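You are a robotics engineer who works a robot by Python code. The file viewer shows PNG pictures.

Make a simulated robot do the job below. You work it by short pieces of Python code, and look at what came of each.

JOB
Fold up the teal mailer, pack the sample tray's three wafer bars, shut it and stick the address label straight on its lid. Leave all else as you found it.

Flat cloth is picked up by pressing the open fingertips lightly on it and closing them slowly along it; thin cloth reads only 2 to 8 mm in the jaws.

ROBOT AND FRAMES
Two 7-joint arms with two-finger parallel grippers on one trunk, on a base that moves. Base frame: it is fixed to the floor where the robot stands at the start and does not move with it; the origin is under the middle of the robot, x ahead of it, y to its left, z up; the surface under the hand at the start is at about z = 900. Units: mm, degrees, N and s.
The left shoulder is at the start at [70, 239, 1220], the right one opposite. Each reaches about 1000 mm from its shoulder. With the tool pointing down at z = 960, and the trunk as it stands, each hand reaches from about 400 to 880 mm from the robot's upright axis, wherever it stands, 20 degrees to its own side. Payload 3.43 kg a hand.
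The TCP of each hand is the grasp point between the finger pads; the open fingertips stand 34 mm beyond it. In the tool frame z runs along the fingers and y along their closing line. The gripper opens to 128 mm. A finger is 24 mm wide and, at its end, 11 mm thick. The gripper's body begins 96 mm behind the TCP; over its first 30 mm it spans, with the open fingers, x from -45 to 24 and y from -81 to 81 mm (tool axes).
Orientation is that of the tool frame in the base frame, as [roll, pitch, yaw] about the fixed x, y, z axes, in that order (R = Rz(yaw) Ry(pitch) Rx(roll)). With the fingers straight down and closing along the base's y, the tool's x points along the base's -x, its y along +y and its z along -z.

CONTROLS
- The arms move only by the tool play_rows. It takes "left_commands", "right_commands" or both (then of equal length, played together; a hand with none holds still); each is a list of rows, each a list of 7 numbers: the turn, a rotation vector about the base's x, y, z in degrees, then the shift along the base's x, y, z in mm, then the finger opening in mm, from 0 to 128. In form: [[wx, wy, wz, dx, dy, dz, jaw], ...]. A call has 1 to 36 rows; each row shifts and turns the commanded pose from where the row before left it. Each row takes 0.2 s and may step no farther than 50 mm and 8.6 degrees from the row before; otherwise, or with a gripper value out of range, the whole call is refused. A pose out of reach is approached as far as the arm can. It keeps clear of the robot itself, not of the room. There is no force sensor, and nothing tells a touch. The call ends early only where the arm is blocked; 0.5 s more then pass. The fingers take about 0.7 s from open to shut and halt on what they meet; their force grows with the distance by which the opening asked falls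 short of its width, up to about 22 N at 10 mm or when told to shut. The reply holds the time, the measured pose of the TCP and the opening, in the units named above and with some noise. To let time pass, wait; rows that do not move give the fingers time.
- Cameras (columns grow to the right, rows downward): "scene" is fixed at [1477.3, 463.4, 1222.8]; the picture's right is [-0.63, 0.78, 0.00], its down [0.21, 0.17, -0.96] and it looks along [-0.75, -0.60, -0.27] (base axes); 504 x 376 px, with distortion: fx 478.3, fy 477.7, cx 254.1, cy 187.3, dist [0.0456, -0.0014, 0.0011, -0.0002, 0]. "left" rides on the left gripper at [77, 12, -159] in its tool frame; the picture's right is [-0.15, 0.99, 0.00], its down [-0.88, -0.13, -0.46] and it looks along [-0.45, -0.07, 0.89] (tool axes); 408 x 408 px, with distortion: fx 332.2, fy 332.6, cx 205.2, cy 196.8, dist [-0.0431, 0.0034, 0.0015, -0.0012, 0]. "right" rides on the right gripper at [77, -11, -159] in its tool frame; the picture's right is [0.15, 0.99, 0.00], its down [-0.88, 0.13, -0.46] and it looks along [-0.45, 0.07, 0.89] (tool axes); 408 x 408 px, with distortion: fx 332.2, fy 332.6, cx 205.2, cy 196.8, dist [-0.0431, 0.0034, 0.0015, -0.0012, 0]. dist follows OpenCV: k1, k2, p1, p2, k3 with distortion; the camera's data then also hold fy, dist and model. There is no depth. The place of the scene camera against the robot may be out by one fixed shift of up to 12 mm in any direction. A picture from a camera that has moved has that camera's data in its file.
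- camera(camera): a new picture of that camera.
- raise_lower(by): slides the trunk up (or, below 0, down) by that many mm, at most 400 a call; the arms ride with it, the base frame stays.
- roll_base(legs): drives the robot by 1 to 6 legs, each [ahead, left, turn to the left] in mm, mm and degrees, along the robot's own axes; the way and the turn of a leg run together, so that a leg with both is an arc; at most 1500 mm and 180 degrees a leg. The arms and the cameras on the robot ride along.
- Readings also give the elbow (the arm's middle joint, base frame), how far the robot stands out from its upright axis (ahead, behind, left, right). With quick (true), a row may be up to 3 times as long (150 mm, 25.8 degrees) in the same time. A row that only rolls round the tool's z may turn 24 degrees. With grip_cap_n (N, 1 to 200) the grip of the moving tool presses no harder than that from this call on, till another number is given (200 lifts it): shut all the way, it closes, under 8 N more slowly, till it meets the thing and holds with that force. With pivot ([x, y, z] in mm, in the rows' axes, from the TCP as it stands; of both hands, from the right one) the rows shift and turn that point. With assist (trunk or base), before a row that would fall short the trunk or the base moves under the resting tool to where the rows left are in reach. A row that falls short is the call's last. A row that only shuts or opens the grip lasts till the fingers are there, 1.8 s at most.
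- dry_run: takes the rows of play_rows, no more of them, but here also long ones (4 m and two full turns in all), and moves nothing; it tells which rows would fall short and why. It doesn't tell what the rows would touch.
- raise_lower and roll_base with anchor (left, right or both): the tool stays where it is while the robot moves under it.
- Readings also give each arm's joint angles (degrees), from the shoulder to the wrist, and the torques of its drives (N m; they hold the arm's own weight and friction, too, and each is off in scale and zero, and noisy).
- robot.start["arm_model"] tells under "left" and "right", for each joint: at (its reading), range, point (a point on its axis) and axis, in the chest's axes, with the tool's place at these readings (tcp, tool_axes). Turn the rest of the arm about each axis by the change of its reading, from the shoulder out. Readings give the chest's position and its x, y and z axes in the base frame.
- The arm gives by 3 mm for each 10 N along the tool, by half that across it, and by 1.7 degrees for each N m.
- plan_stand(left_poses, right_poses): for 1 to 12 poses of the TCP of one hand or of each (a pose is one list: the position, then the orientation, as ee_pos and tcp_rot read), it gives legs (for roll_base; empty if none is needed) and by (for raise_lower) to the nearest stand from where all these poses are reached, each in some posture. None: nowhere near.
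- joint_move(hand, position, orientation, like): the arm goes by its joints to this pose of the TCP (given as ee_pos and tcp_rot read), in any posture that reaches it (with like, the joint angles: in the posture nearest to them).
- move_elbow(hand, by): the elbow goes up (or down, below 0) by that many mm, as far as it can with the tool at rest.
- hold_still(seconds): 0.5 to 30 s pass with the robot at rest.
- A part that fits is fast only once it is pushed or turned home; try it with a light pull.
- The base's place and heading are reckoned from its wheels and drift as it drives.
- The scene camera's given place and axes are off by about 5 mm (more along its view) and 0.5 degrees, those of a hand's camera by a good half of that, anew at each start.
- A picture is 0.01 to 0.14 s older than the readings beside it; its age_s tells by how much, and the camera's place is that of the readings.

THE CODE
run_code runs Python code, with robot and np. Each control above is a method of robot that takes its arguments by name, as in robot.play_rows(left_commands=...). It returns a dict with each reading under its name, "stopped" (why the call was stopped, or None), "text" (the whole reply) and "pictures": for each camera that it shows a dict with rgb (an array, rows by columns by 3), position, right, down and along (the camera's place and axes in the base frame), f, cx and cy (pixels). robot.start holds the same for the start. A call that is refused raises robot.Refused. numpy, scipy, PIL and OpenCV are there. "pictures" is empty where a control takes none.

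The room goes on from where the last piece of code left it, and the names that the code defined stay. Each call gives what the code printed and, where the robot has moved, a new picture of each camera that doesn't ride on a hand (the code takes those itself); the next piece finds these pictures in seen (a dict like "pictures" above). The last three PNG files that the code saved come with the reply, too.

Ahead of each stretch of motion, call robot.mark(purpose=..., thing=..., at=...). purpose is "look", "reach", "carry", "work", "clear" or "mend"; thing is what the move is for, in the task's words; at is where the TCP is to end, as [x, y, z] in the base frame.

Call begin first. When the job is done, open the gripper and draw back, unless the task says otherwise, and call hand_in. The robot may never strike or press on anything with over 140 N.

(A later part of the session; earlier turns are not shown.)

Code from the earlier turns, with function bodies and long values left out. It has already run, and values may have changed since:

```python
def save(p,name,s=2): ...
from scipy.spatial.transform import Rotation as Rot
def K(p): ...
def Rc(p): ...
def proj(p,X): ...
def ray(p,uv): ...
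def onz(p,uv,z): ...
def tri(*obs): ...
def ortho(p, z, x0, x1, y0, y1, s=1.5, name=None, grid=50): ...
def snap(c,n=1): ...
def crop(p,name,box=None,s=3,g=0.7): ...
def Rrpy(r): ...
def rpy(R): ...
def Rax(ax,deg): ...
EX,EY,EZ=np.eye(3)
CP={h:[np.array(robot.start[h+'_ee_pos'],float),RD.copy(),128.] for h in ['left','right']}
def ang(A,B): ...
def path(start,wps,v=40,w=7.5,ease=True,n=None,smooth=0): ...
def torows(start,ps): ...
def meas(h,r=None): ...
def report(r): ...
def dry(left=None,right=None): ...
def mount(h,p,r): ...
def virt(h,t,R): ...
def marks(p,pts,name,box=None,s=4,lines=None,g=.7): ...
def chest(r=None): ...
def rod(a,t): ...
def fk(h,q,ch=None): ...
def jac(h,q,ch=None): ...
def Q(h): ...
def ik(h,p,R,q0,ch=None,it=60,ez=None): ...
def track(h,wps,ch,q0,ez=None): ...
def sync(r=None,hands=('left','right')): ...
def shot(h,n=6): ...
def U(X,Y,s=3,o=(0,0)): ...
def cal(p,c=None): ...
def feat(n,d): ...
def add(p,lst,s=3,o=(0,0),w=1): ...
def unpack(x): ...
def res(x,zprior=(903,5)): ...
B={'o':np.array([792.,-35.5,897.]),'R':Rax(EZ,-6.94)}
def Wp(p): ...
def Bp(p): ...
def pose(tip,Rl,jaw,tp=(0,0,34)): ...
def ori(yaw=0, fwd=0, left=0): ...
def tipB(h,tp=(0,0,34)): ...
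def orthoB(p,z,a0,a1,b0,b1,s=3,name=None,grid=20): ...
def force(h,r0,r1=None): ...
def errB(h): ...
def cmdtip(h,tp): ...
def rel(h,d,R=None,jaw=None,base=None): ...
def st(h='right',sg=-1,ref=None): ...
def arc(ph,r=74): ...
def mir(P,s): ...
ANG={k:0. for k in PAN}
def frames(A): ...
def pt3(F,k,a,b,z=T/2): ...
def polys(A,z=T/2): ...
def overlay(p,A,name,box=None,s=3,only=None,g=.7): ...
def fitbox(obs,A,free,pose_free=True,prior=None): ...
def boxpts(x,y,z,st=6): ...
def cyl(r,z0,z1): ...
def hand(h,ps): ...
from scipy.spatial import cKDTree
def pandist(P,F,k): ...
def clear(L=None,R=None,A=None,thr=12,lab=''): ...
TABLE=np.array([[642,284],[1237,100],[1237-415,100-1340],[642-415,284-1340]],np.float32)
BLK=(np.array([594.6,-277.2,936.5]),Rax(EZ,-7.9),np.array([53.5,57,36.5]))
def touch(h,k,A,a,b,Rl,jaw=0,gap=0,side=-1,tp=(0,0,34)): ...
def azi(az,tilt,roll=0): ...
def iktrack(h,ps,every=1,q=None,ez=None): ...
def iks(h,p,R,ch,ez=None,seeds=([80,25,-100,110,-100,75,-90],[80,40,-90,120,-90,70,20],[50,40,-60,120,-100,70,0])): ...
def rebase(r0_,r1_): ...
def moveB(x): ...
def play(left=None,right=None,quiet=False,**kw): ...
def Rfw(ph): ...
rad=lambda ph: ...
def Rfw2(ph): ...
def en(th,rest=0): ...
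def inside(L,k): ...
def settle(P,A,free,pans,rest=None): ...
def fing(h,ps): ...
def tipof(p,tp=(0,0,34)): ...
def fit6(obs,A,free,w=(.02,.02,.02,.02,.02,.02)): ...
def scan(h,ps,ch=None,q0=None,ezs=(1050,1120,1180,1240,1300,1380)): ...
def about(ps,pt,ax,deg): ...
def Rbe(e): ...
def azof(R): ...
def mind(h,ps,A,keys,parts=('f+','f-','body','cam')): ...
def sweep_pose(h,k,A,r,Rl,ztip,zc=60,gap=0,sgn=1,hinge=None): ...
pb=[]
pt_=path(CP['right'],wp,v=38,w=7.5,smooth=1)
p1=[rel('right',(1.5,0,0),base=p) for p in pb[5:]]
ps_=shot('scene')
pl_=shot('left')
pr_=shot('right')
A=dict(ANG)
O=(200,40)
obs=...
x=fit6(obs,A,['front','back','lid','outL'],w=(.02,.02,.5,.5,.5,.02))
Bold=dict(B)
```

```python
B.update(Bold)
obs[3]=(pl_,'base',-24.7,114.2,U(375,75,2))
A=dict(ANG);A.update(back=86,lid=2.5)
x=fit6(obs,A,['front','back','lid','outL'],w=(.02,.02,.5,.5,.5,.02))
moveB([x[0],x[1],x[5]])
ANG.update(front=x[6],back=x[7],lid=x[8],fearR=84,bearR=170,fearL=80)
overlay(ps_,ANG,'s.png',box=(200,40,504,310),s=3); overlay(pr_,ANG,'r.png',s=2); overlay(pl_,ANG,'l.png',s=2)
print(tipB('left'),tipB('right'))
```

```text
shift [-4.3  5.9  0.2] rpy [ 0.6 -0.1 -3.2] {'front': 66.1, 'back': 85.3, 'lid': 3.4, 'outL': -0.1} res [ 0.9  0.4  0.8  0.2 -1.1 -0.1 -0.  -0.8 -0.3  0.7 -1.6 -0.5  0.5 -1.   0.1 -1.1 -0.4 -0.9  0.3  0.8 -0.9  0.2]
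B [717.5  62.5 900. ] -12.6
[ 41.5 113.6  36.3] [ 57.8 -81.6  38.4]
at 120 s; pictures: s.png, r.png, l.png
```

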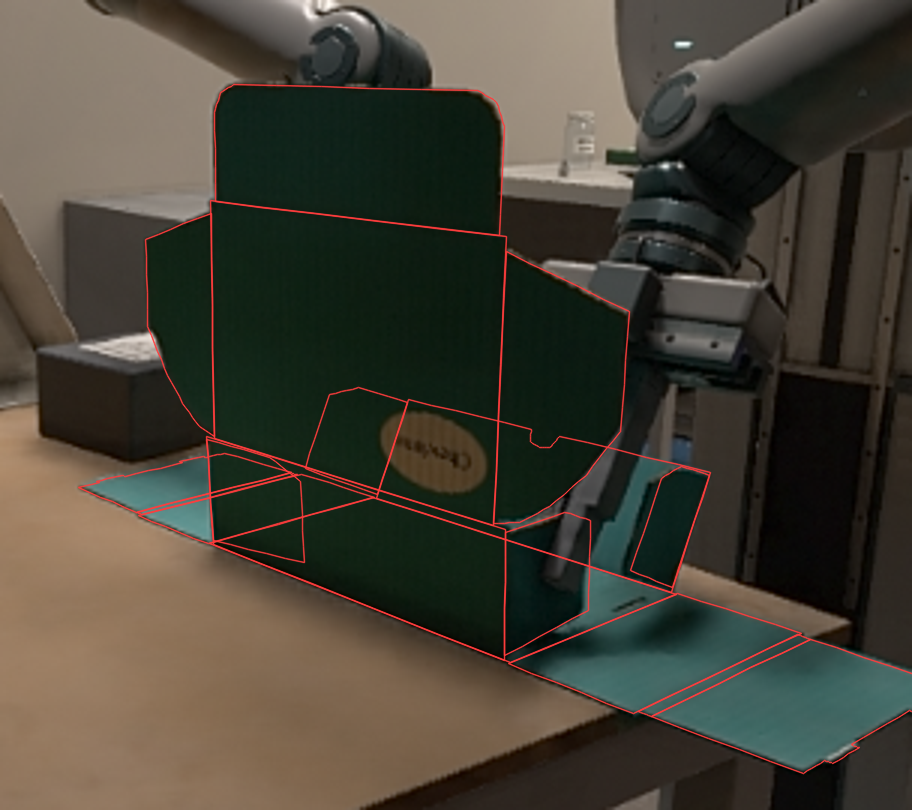

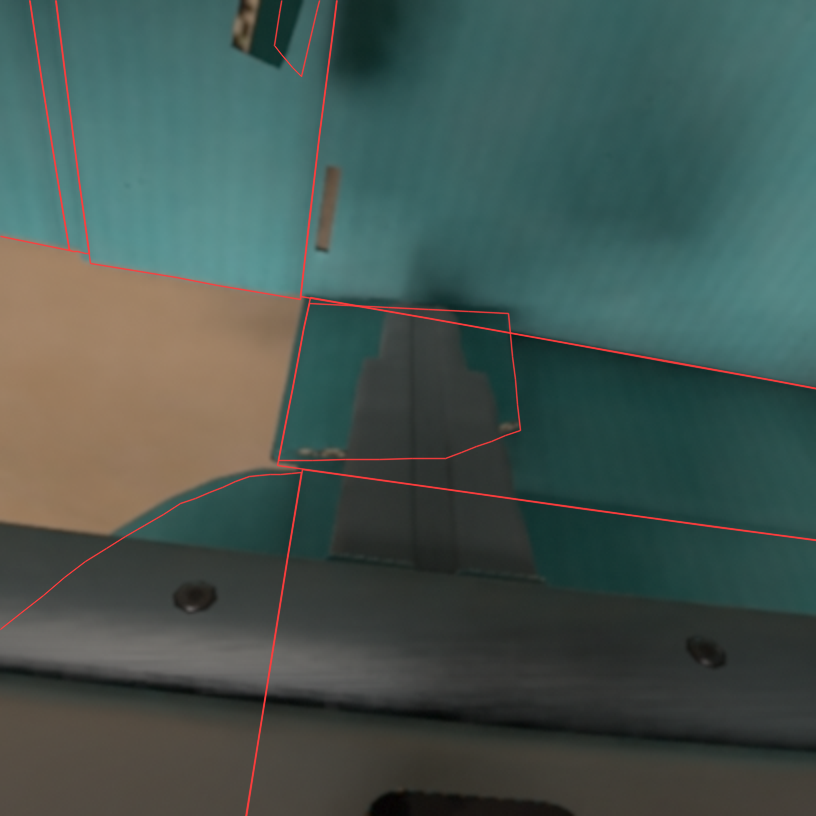

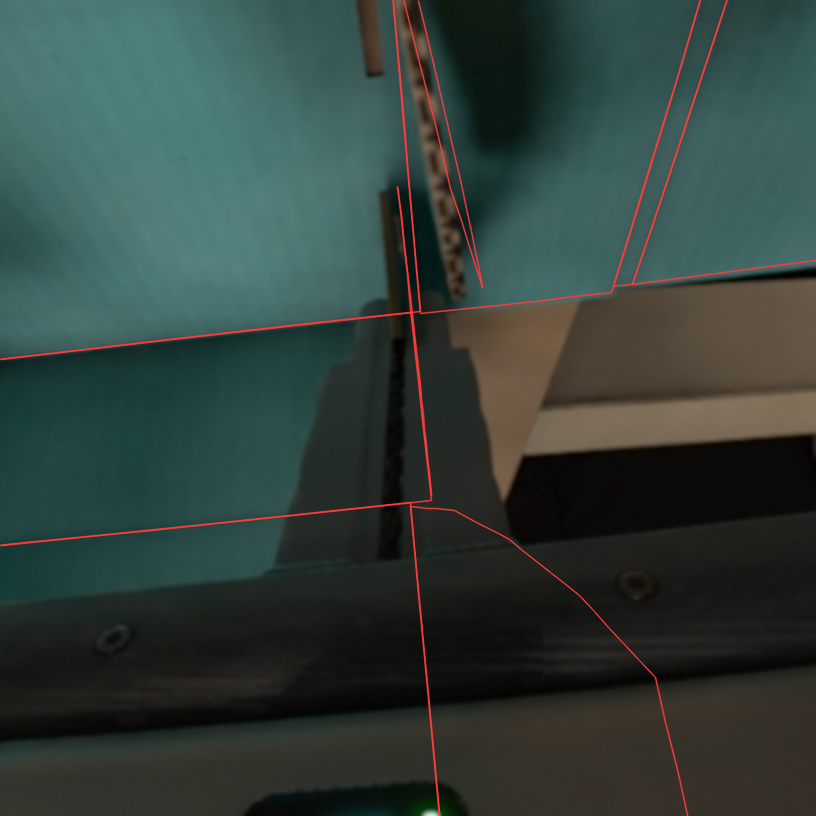

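```python
ANG.update(fearR=78,fearL=82,bearL=93,bearR=87,outL=0)
print(np.round([Bp(BLK[0]+BLK[1]@(BLK[2]*[i,j,1])) for i in(-1,1) for j in(-1,1)]))
print(np.round([Bp([*t,900]) for t in TABLE]))
Rp=azi(6,16,-6)
wp=[pose((42,-84,60),Rp,0),pose((15,-80,90),Rp,0),pose((-60,-70,98),Rp,0),pose((-122,-66,92),Rp,0),pose((-134,-64,62),Rp,0)]
p1=path(CP['right'],wp,v=42,smooth=1)
p2=[pose(t,Rp,0) for t in[(-122,-64,57),(-106,-64,57),(-94,-64,57),(-88,-64,57)]]
for p in p1+p2: print(np.round(tipof(p)),end=' '); clear(CP['left'],p,ANG,12)
iktrack('right',p1+p2,3)
for th in(28,32,36):
  for a in(10,25,40):
    p=pose((a,-255,16),ori(0,0,th),0); print(th,a,end=' '); clear(None,p,ANG,40)
```

```text
[[ -94. -420.   73.]
 [-104. -306.   73.]
 [  12. -411.   73.]
 [   3. -297.   73.]]
[[ -122.   200.     0.]
 [  499.   150.     0.]
 [  386. -1248.     0.]
 [ -235. -1199.     0.]]
[ 43. -83.  59.]  l.f+-bearL:0 l.f--bearL:1 hands:31
[ 17. -80.  79.]  l.f+-bearL:0 l.f--bearL:1 hands:26
[-17. -76.  92.]  l.f+-bearL:0 l.f--bearL:1 hands:30
[-56. -71.  96.]  l.f+-bearL:0 l.f--bearL:1 hands:44
[-93. -68.  92.]  l.f+-bearL:0 l.f--bearL:1 hands:49
[-121.  -66.   79.]  l.f+-bearL:0 l.f--bearL:1 hands:53
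[-134.  -64.   62.]  l.f+-bearL:0 l.f--bearL:1 hands:63
[-122.  -64.   57.]  l.f+-bearL:0 l.f--bearL:1 r.f+-front:5 r.f--front:5 hands:59
[-106.  -64.   57.]  l.f+-bearL:0 l.f--bearL:1 r.f+-front:0 r.f--front:0 hands:48
[-94. -64.  57.]  l.f+-bearL:0 l.f--bearL:1 r.f+-front:0 r.f--front:0 hands:36
[-88. -64.  57.]  l.f+-bearL:0 l.f--bearL:1 r.f+-front:0 r.f--front:0 hands:31
r 0 e0 [  90   26 -110  114 -116   72  -80] [ 592 -331 1329]
r 3 e0 [  92   23 -108  130 -115   81  -63] [ 603 -311 1344]
r 6 e0 [  87   17 -111  138 -122   87  -49] [ 620 -267 1303]
r 9 e0 [  88   19 -111  133 -122   83  -56] [ 613 -287 1310]
r 10 e0 [  88   20 -111  132 -121   82  -57] [ 612 -290 1311]
28 10  r.f+-inR:14 r.f+-table:16 r.f+-block:11 r.f--inR:8 r.f--table:11 r.f--block:0 r.body-block:20
28 25  r.f+-inR:14 r.f+-table:16 r.f+-block:15 r.f--inR:8 r.f--table:11 r.f--block:10 r.body-block:20
28 40  r.f+-inR:14 r.f+-table:16 r.f+-block:27 r.f--inR:8 r.f--table:11 r.f--block:25 r.body-block:21
32 10  r.f+-inR:14 r.f+-table:16 r.f+-block:6 r.f--inR:8 r.f--table:10 r.f--block:0 r.body-block:10
32 25  r.f+-inR:14 r.f+-table:16 r.f+-block:12 r.f--inR:8 r.f--table:10 r.f--block:9 r.body-block:10
32 40  r.f+-inR:14 r.f+-table:16 r.f+-block:26 r.f--inR:8 r.f--table:10 r.f--block:24 r.body-block:12
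36 10  r.f+-inR:14 r.f+-table:16 r.f+-block:2 r.f--inR:7 r.f--table:10 r.f--block:0 r.body-block:1
36 25  r.f+-inR:14 r.f+-table:16 r.f+-block:10 r.f--inR:7 r.f--table:10 r.f--block:9 r.body-block:1
36 40  r.f+-inR:14 r.f+-table:16 r.f+-block:25 r.f--inR:7 r.f--table:10 r.f--block:23 r.body-block:5
at 120 s; pictures: none, as the robot has not moved
```

```python
robot.mark(purpose='work',thing='front wall of the mailer',at=p2[-1][0].tolist())
r=play(None,p1+p2)
ps_=shot('scene'); pl_=shot('left'); pr_=shot('right')
A=dict(ANG);A['front']=90
overlay(ps_,A,'s.png',box=(200,40,504,310),s=3); overlay(pr_,A,'r.png',s=2); overlay(pl_,A,'l.png',s=2)
```

```text
left pos [764.5 167.  964.9] err [1.2 0.9 1.1] rot err [-0.8 -0.6 -0.1] gap 2.1 q [  93   27 -125  123 -142   70  -68] elbow [ 692  471 1336]
right pos [605.7  21.5 987.2] err [-2.6  1.2 -2.5] rot err [0.1 0.3 0.3] gap 0.0 q [  88   19 -112  133 -121   82  -56] elbow [ 612 -285 1311]
clock 123.0 stopped None chest [183.0, 124.2, 1334.5]
at 123 s; pictures: scene, s.png, r.png, l.png
```

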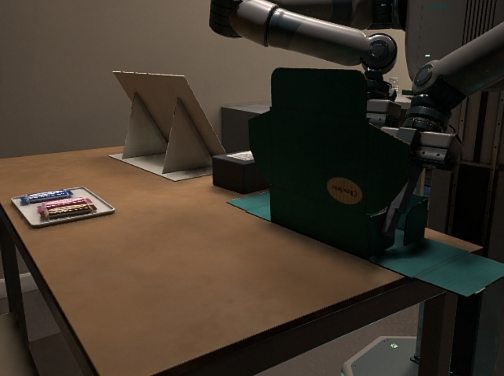

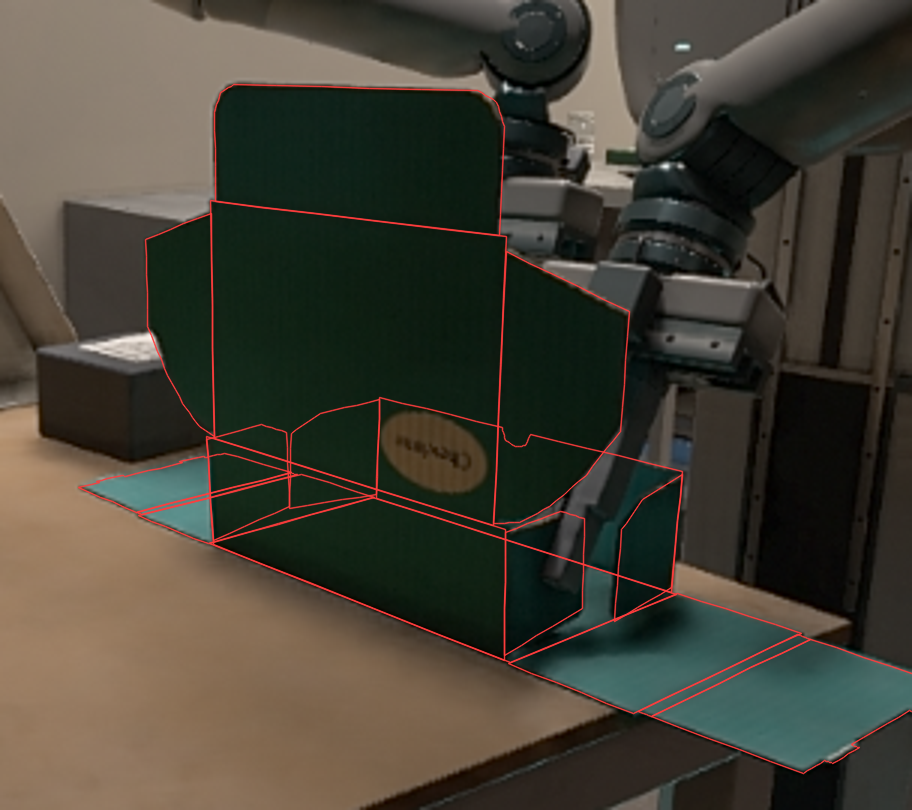

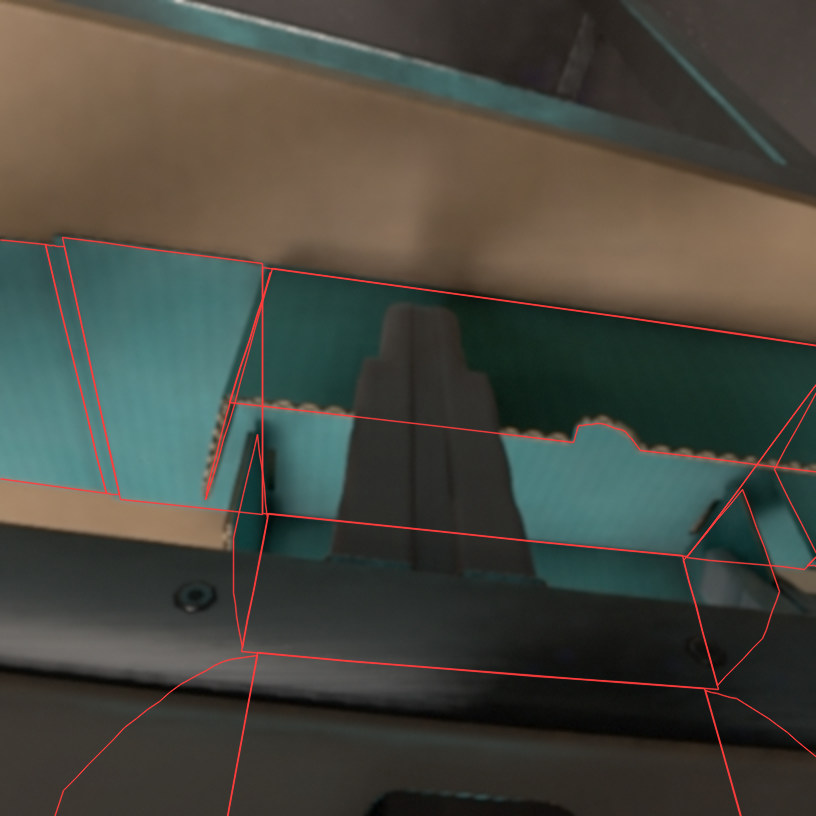

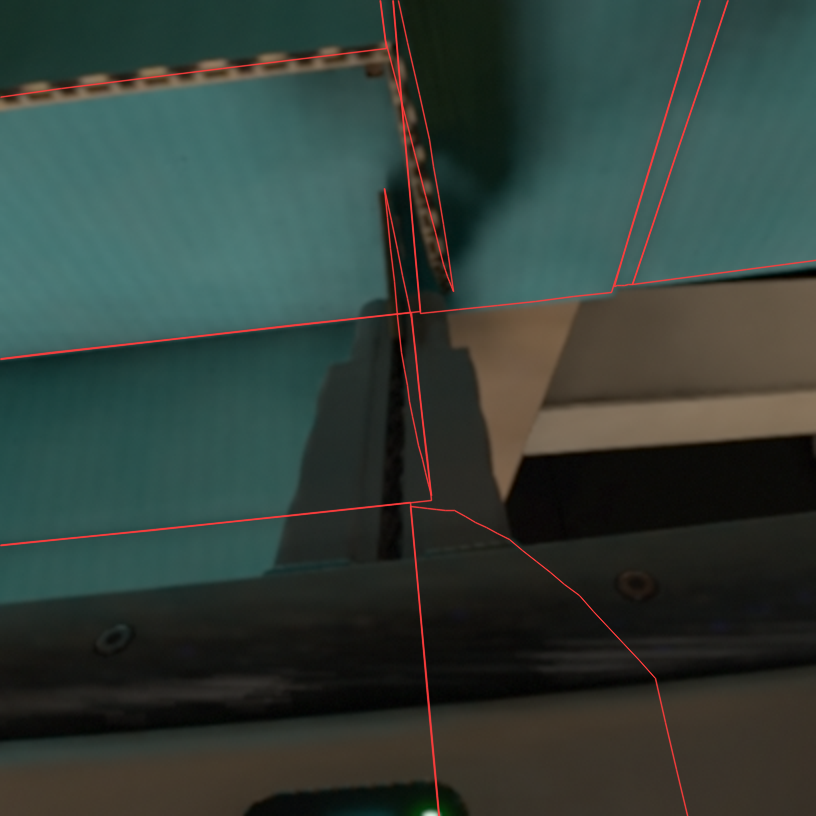

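```python
ANG.update(fearR=77,bearR=84,front=82,fearL=83)
overlay(ps_,ANG,'s.png',box=(235,90,295,200),s=8,only=['lid','wingR','back'],g=.5)
crop(ps_,'s2.png',box=(235,90,295,200),s=8,g=.5)
overlay(ps_,ANG,'s3.png',box=(350,100,420,230),s=7,only=['lid','wingL','back'],g=.5)
```

```text
at 123 s; pictures: s.png, s2.png, s3.png
```

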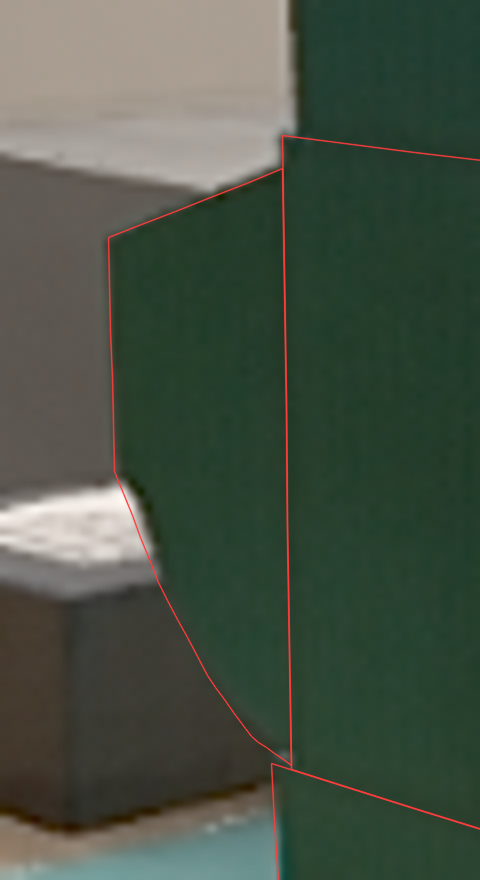

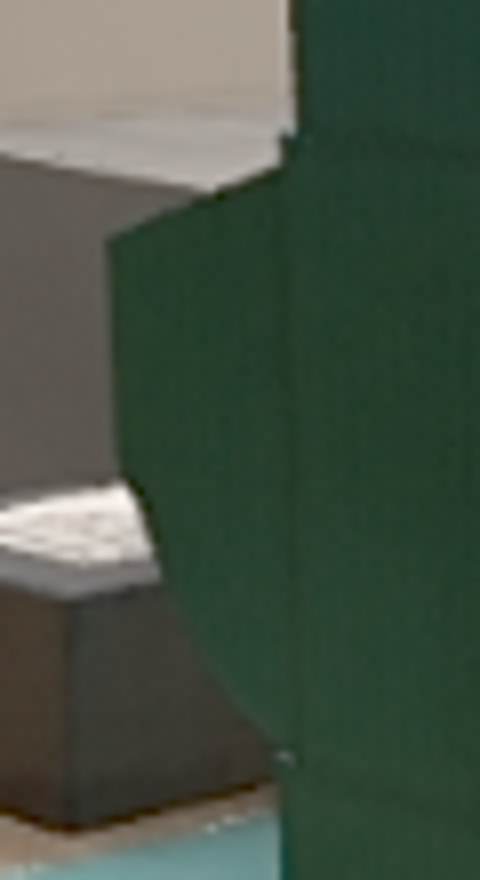

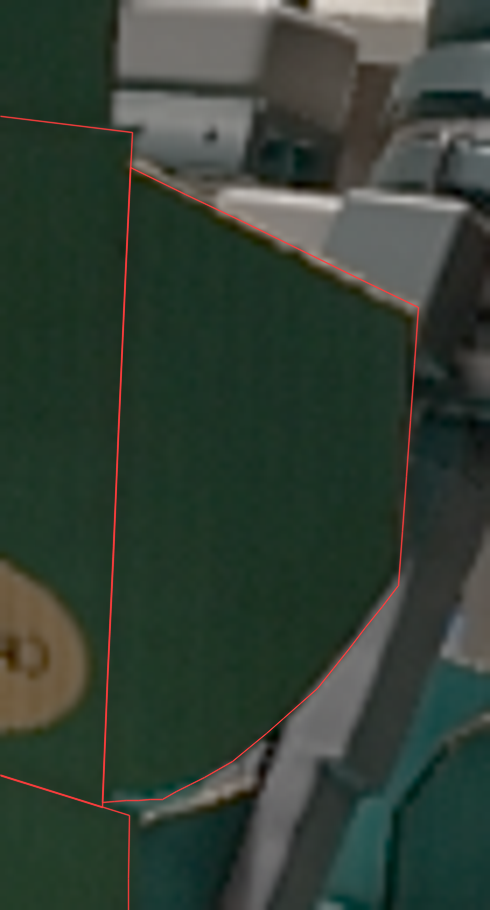

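```python
import contextlib
@contextlib.contextmanager
def tmpB(pt,ax,deg,d=(0,0,0)):
    old=dict(B); Rw=B['R']@Rax(ax,deg)@B['R'].T; c=Wp(pt)
    B['o']=c+Rw@(old['o']-c)+old['R']@np.array(d,float); B['R']=Rw@old['R']
    try: yield
    finally: B.update(old)
L0=about(CP['left'],(76,117,0),EX,-1.5)   # level again
SH=14
def Lr(rho,sh=SH): return rel('left',(sh,0,0),base=about(L0,(0,120.3,0),EX,-rho))
R30=ori(0,0,30); z30=R30[:,2]
tw=np.array([12+SH,-273,24.])
wp=[pose((-104,-72,66),Rp,0),pose((-112,-115,84),azi(30,14,-30),0),pose((-75,-200,112),azi(70,20,-70),0),pose((-5,-290,112),R30,0),pose(tw-z30*62,R30,0)]
pr1=path(CP['right'],wp,v=42,smooth=1)
n=len(pr1); rh=np.interp(np.arange(n),[2,n-1],[-1.5,8]); sh=np.interp(np.arange(n),[3,n-1],[0,SH])
pl1=[Lr(a,b) for a,b in zip(rh,sh)]
for p,l,a,b in zip(pr1,pl1,rh,sh):
    print(np.round(tipof(p)),round(a,1),end=' ')
    with tmpB((0,120.3,0),EX,-max(a,0),(b,0,0)): clear(None,p,ANG,22)
with tmpB((0,120.3,0),EX,-8,(SH,0,0)):
    pass
pw=pose(tw,R30,0)
with tmpB((0,120.3,0),EX,-8,(SH,0,0)): clear(None,pw,ANG,25,'wedge')
iktrack('right',pr1+[pw],3); iktrack('left',pl1,4)
dry(pl1,pr1+[pw])
```

```text
[-101.  -78.   67.] -1.5  r.f+-front:2 r.f--front:2
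[-107. -104.   79.] -1.5  r.f+-front:10 r.f+-fearR:17 r.f--front:9 r.f--fearR:11
[-101. -136.   90.] -1.5  r.f+-front:21
[ -89. -167.  101.] -0.1  
[ -74. -197.  109.] 1.2  
[ -54. -227.  112.] 2.6  
[ -32. -255.  112.] 3.9  
[ -10. -280.  107.] 5.3  
[  11. -296.   93.] 6.6  r.f+-block:20 r.f--block:15
[  26. -304.   78.] 8.0  r.f+-block:12 r.f--block:10
wedge r.f+-inR:6 r.f+-table:24 r.f+-block:11 r.f--inR:15 r.f--table:19 r.f--block:9 r.body-block:23
r 0 e0 [  89   21 -111  136 -121   83  -55] [ 608 -299 1319]
r 2 e5 [  90   39 -108  141 -119   73  -68] [ 534 -412 1326]
r 3 e0 [  92   49 -108  141 -114   66  -79] [ 480 -461 1334]
r 6 e0 [  93   67 -108  125  -87   53 -121] [ 363 -525 1336]
r 9 e0 [  87   67 -106  107  -71   53 -145] [ 364 -524 1317]
r 10 e0 [  82   62 -108  106  -75   46 -143] [ 394 -510 1294]
l 0 e0 [  93   26 -124  122 -141   71  -69] [ 693  469 1334]
l 4 e0 [  90   30 -121  122 -142   70  -71] [ 686  490 1320]
l 8 e0 [  88   34 -118  121 -143   64  -74] [ 673  522 1306]
l 9 e0 [  87   35 -117  121 -143   63  -75] [ 670  529 1302]
every row is in reach
at 123 s; pictures: scene
```

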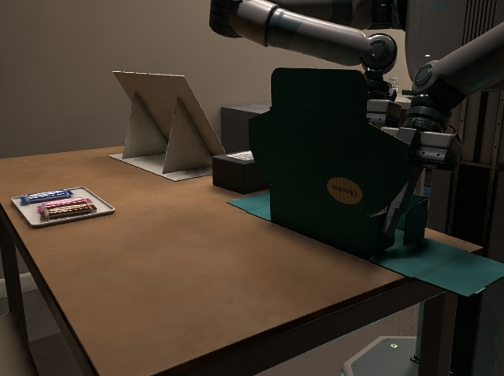

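```python
c0=np.array([489,-405,900.]);c1=np.array([635,-435,1174.]);cd=np.array([-.2,-.98,0])*400
CARD=np.array([c0+(c1-c0)*u+cd*v for u in np.linspace(0,1,30) for v in np.linspace(0,1,40)]); CT=cKDTree(CARD)
def cardd(h,ps,q=None):
    q=Q(h) if q is None else q; out=[]
    for p in ps:
        q,e,pts=ik(h,p[0],p[1],q,None,30); P=np.vstack([np.linspace(pts[3],pts[5],25),np.linspace(pts[5],p[0],25)])
        H=np.vstack(list(hand(h,p).values()))@B['R'].T+B['o']
        out.append((int(CT.query(P)[0].min()),int(CT.query(H)[0].min())))
    print(out, np.round(pts[5]))
cardd('right',pr1+[pw])
R26=ori(0,0,26); cardd('right',pr1+[pose(tw,R26,0)])
marks(cal(ps_),[c0,c1,c1+cd,fk('right',Q('right'))[2][5],fk('left',Q('left'))[2][5]],'s.png',None,2,[],.7)
```

```text
[(200, 352), (181, 319), (184, 278), (206, 235), (213, 188), (196, 142), (162, 98), (119, 62), (89, 45), (69, 33), (68, 32)] [ 654. -341. 1158.]
[(200, 352), (181, 319), (184, 278), (206, 235), (213, 188), (196, 142), (162, 98), (119, 62), (89, 45), (69, 33), (80, 55)] [ 658. -325. 1167.]
at 123 s; pictures: s.png
```

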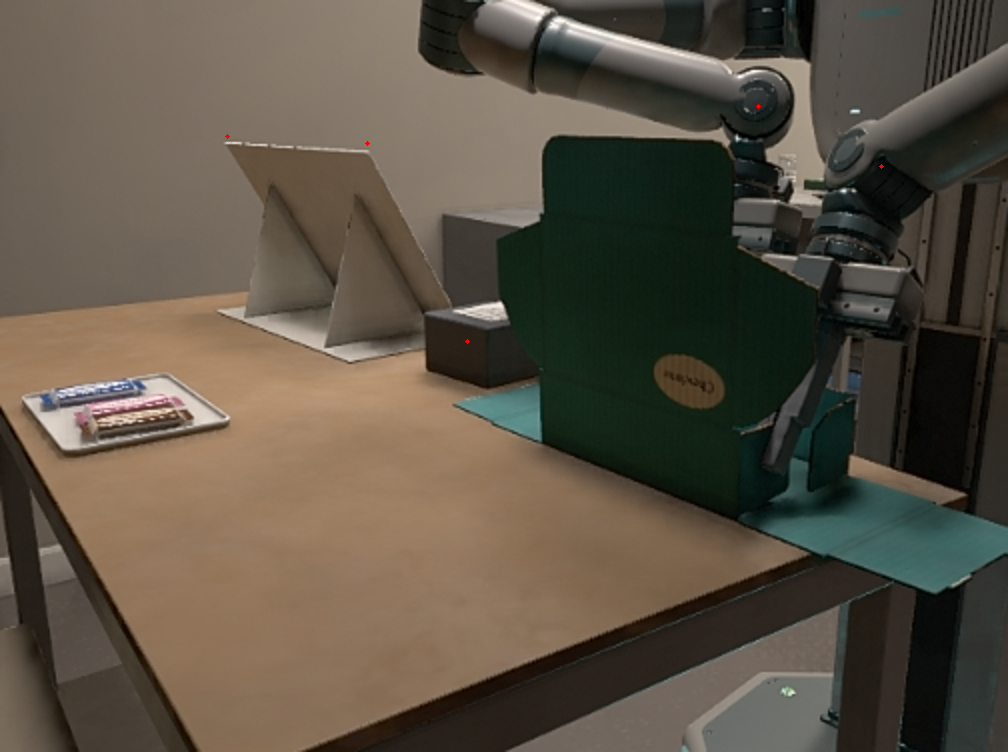

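```python
SH=20; z26=R26[:,2]
tw=np.array([12+SH,-276,24.])
wp=[pose((-106,-72,66),Rp,0),pose((-114,-115,86),azi(30,14,-30),0),pose((-72,-200,110),azi(70,18,-70),0),pose((0,-280,108),R26,0),pose(tw-z26*52,R26,0)]
pr1=path(CP['right'],wp,v=42,smooth=1)
n=len(pr1); rh=np.interp(np.arange(n),[2,n-1],[-1.5,8]); sh=np.interp(np.arange(n),[2,n-1],[0,SH])
pl1=[Lr(a,b) for a,b in zip(rh,sh)]
for p,l,a,b in zip(pr1,pl1,rh,sh):
    print(np.round(tipof(p)),round(a,1),end=' ')
    with tmpB((0,120.3,0),EX,-max(a,0),(b,0,0)): clear(None,p,ANG,22)
cardd('right',pr1)
robot.mark(purpose='reach',thing='right side wall of the mailer',at=pose(tw,R26,0)[0].tolist())
r=play(pl1,pr1)
ps_=shot('scene'); pl_=shot('left'); pr_=shot('right')
with tmpB((0,120.3,0),EX,-8,(SH,0,0)):
    A=dict(ANG);A['outL']=-8
    overlay(ps_,A,'s.png',box=(200,40,504,310),s=3); overlay(pr_,A,'r.png',s=2); overlay(pl_,A,'l.png',s=2)
```

```text
[-101.  -78.   67.] -1.5  r.f+-front:2 r.f--front:2
[-108. -102.   79.] -1.5  r.f+-front:11 r.f+-fearR:19 r.f--front:10 r.f--fearR:13
[-103. -134.   90.] -1.5  r.f+-front:21
[ -89. -165.  100.] -0.1  
[ -72. -195.  107.] 1.2  
[ -51. -223.  109.] 2.6  
[ -27. -250.  109.] 3.9  
[  -3. -274.  102.] 5.3  
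[  17. -290.   87.] 6.6  r.f+-block:16 r.f--block:9
[  32. -299.   71.] 8.0  r.f+-block:17 r.f--block:16
[(200, 353), (182, 322), (183, 282), (204, 240), (211, 195), (197, 151), (167, 109), (129, 76), (101, 60), (82, 53)] [ 658. -352. 1213.]
left pos [785.9 172.4 964.9] err [0.7 0.3 0.5] rot err [ 0.6 -0.4 -0.1] gap 2.1 q [  92   33 -123  120 -144   60  -70] elbow [ 675  514 1334]
right pos [ 680.1 -252.8 1000.4] err [-0.2 -2.2 -0.9] rot err [ 0.1 -0.   0.4] gap 0.0 q [  91   64 -111  108  -75   52 -141] elbow [ 383 -516 1331]
clock 126.1 stopped None chest [181.6, 123.2, 1340.2]
at 126 s; pictures: scene, s.png, r.png, l.png
```

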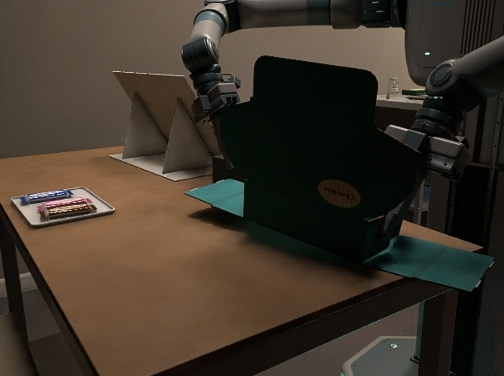

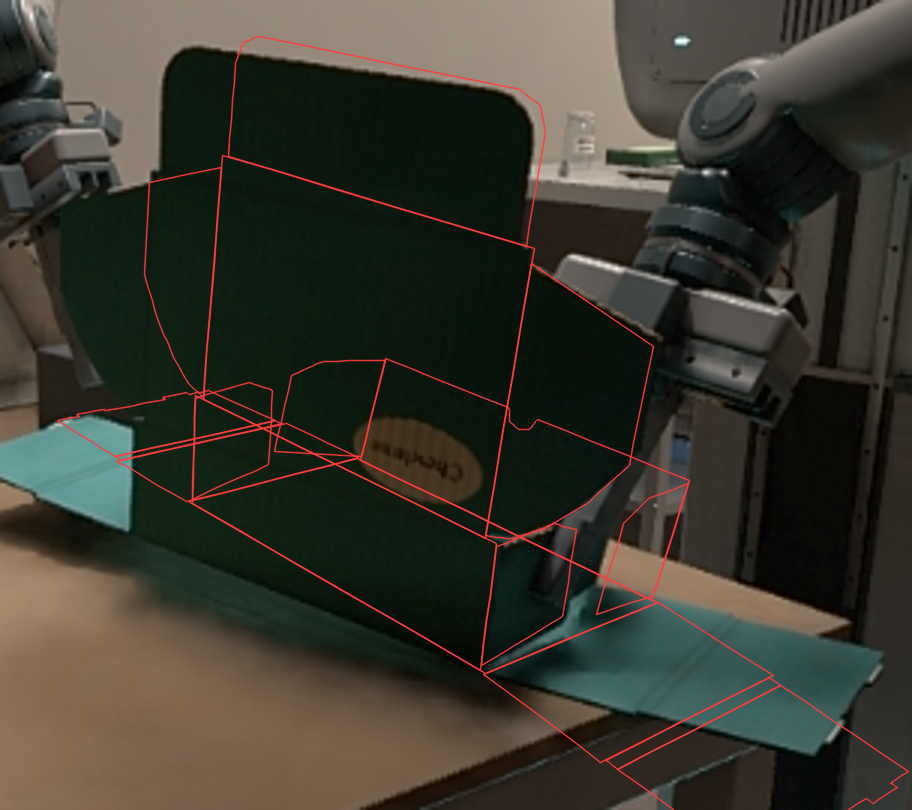

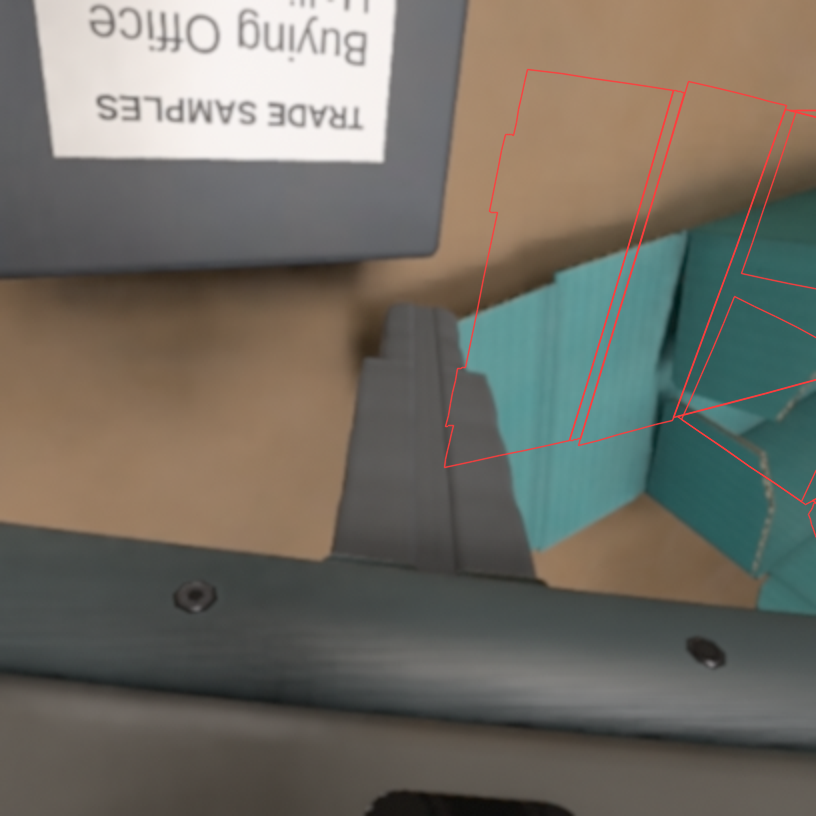

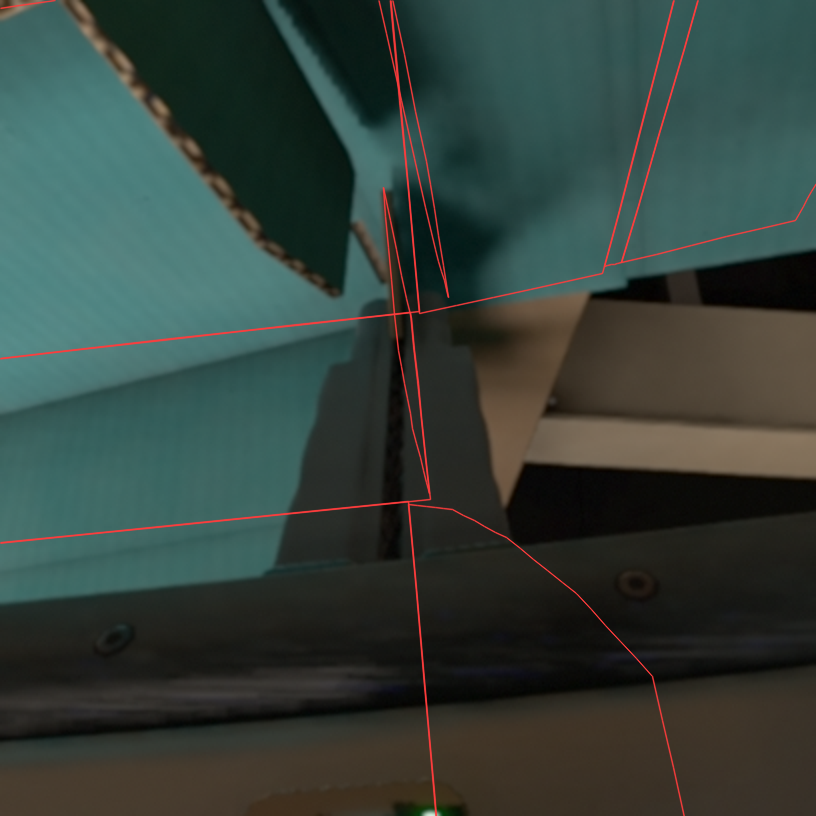

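```python
crop(ps_,'s.png',box=(170,150,300,250),s=7,g=.6); crop(ps_,'s2.png',box=(340,170,504,300),s=6,g=.6); crop(pr_,'r.png',box=(208,90,408,320),s=4)
```

```text
at 126 s; pictures: s.png, s2.png, r.png
```

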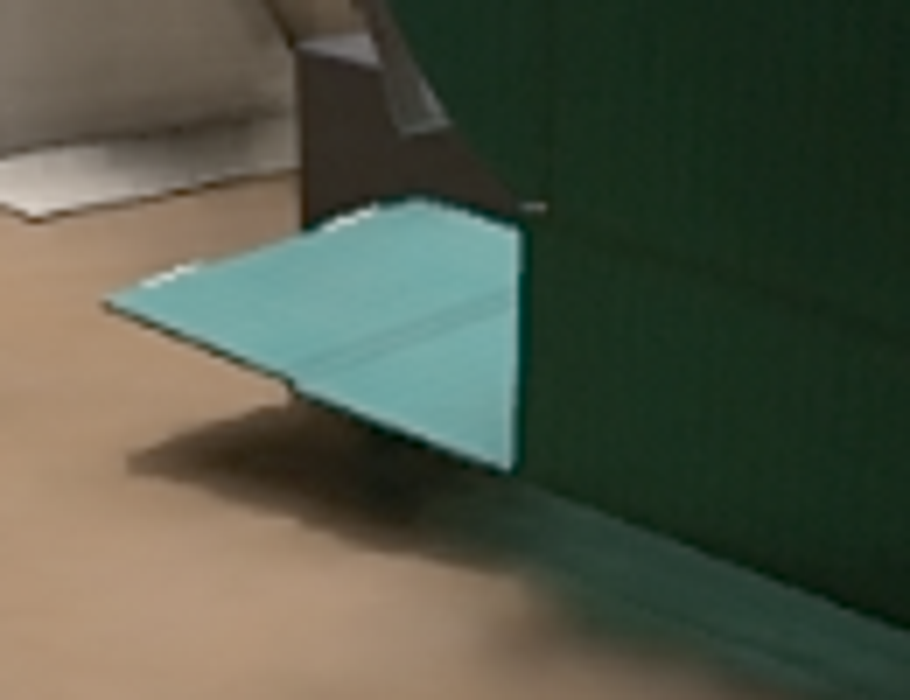

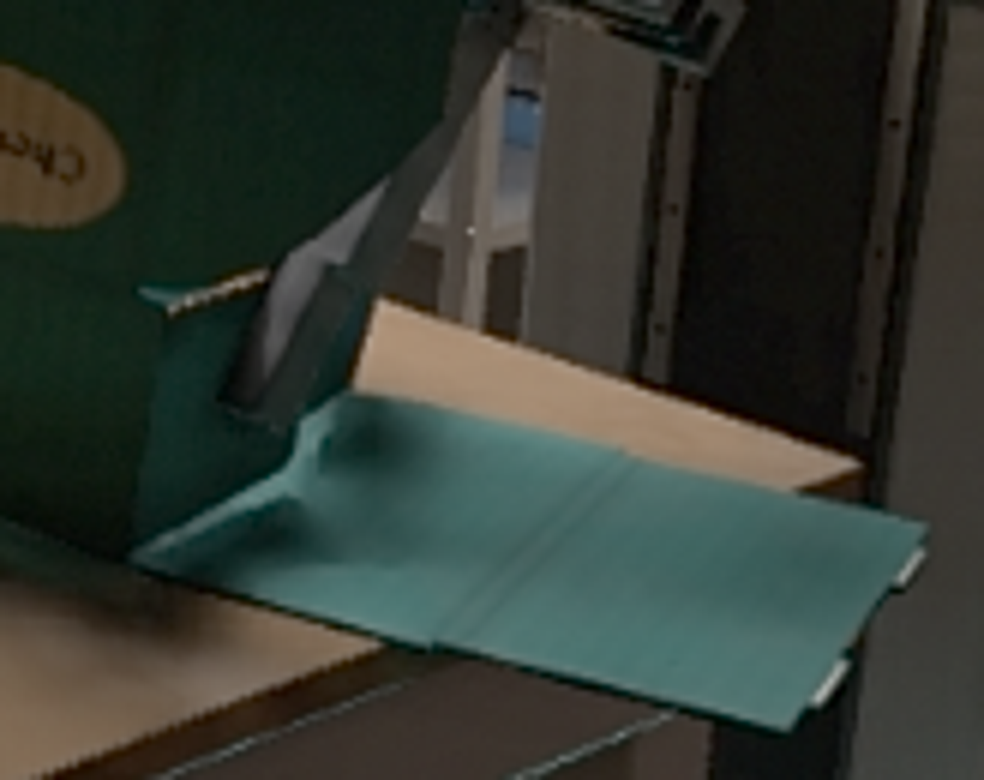

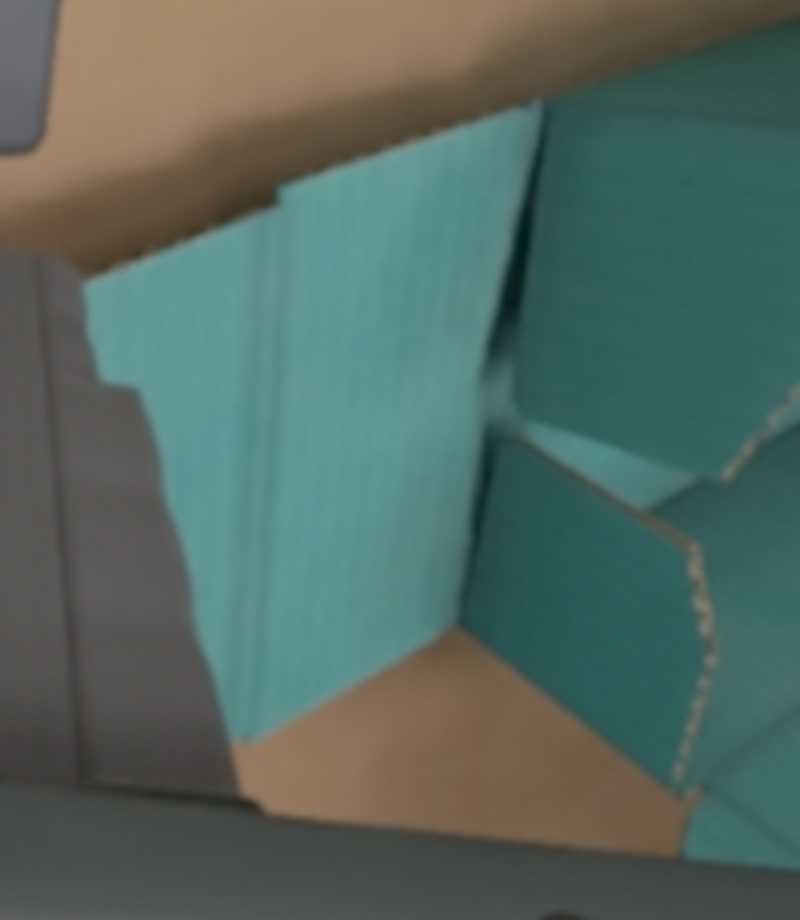

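```python
O1=(170,150);O2=(340,170);O3=(208,90)
obs=[(ps_,'inR',71,-274.5,U(102,302,7,O1)),(ps_,'inR',-71,-274.5,U(418,198,7,O1)),(ps_,'outR',78,-194.5,U(292,390,7,O1)),
(ps_,'inL',71,274.5,U(794,728,6,O2)),(ps_,'inL',-71,274.5,U(928,523,6,O2)),(ps_,'outL',78,194.5,U(430,650,6,O2)),(ps_,'outL',-78,194.5,U(622,449,6,O2)),(ps_,'outL',78,120.3,U(131,558,6,O2)),
(pr_,'outR',-78,-194.5,U(279,188,4,O3)),(pr_,'outR',78,-194.5,U(247,745,4,O3)),(pr_,'outR',-78,-120.3,U(535,99,4,O3)),(pr_,'outR',78,-120.3,U(455,628,4,O3)),(pr_,'back',150.8,-116.8,U(682,797,4,O3)),
(pl_,'outL',78,194.5,U(627,288,2)),(ps_,'lid',299.3,-109.5,U(152,172,3,O)),(pl_,'front',-150.8,116.8,U(66,-2,2))]
A=dict(ANG);A['outL']=8
free=['back','lid','outL','outR','front']
x=fit6(obs,A,free)
A.update(dict(zip(free,x[6:])))
Bflat=dict(B)
Bt={'o':Wp(x[:3]),'R':B['R']@Rot.from_euler('xyz',x[3:6],degrees=True).as_matrix()}
B.update(Bt); A['bearL']=75
overlay(ps_,A,'s.png',box=(170,40,504,310),s=3); overlay(pr_,A,'r.png',s=2); overlay(pl_,A,'l.png',s=2)
print('left tip',tipB('left'),np.degrees(Rot.from_matrix(B['R'].T@meas('left')[1]@ori(0,32).T).as_rotvec()),'right tip',tipB('right'))
print('corner z',[Wp((a,b,0))[2].round(1) for a,b in[(76,120),(-76,120),(76,-120),(-76,-120)]])
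B.update(Bflat)
```

```text
shift [ 49.3 -12.5  12.8] rpy [-6.  -0.7 13.7] {'back': 84.6, 'lid': 0.9, 'outL': 6.7, 'outR': 0.4, 'front': 83.0} res [-0.   0.7  0.5  2.  -0.1  0.4 -0.7 -0.5  0.9  0.6 -1.  -1.5  0.3  0.2  0.9  1.1  2.1 -1.   2.3 -0.6 -1.4  1.4 -1.1  0.9  0.2  0.1 -1.  -0.7 -0.1 -0.3 -0.2  0.2]
left tip [ 42.7 122.3  36. ] [ -1.3   2.1 -10.4] right tip [ -84.1 -280.8   28.8]
corner z [np.float64(901.1), np.float64(899.3), np.float64(926.3), np.float64(924.5)]
at 126 s; pictures: s.png, r.png, l.png
```

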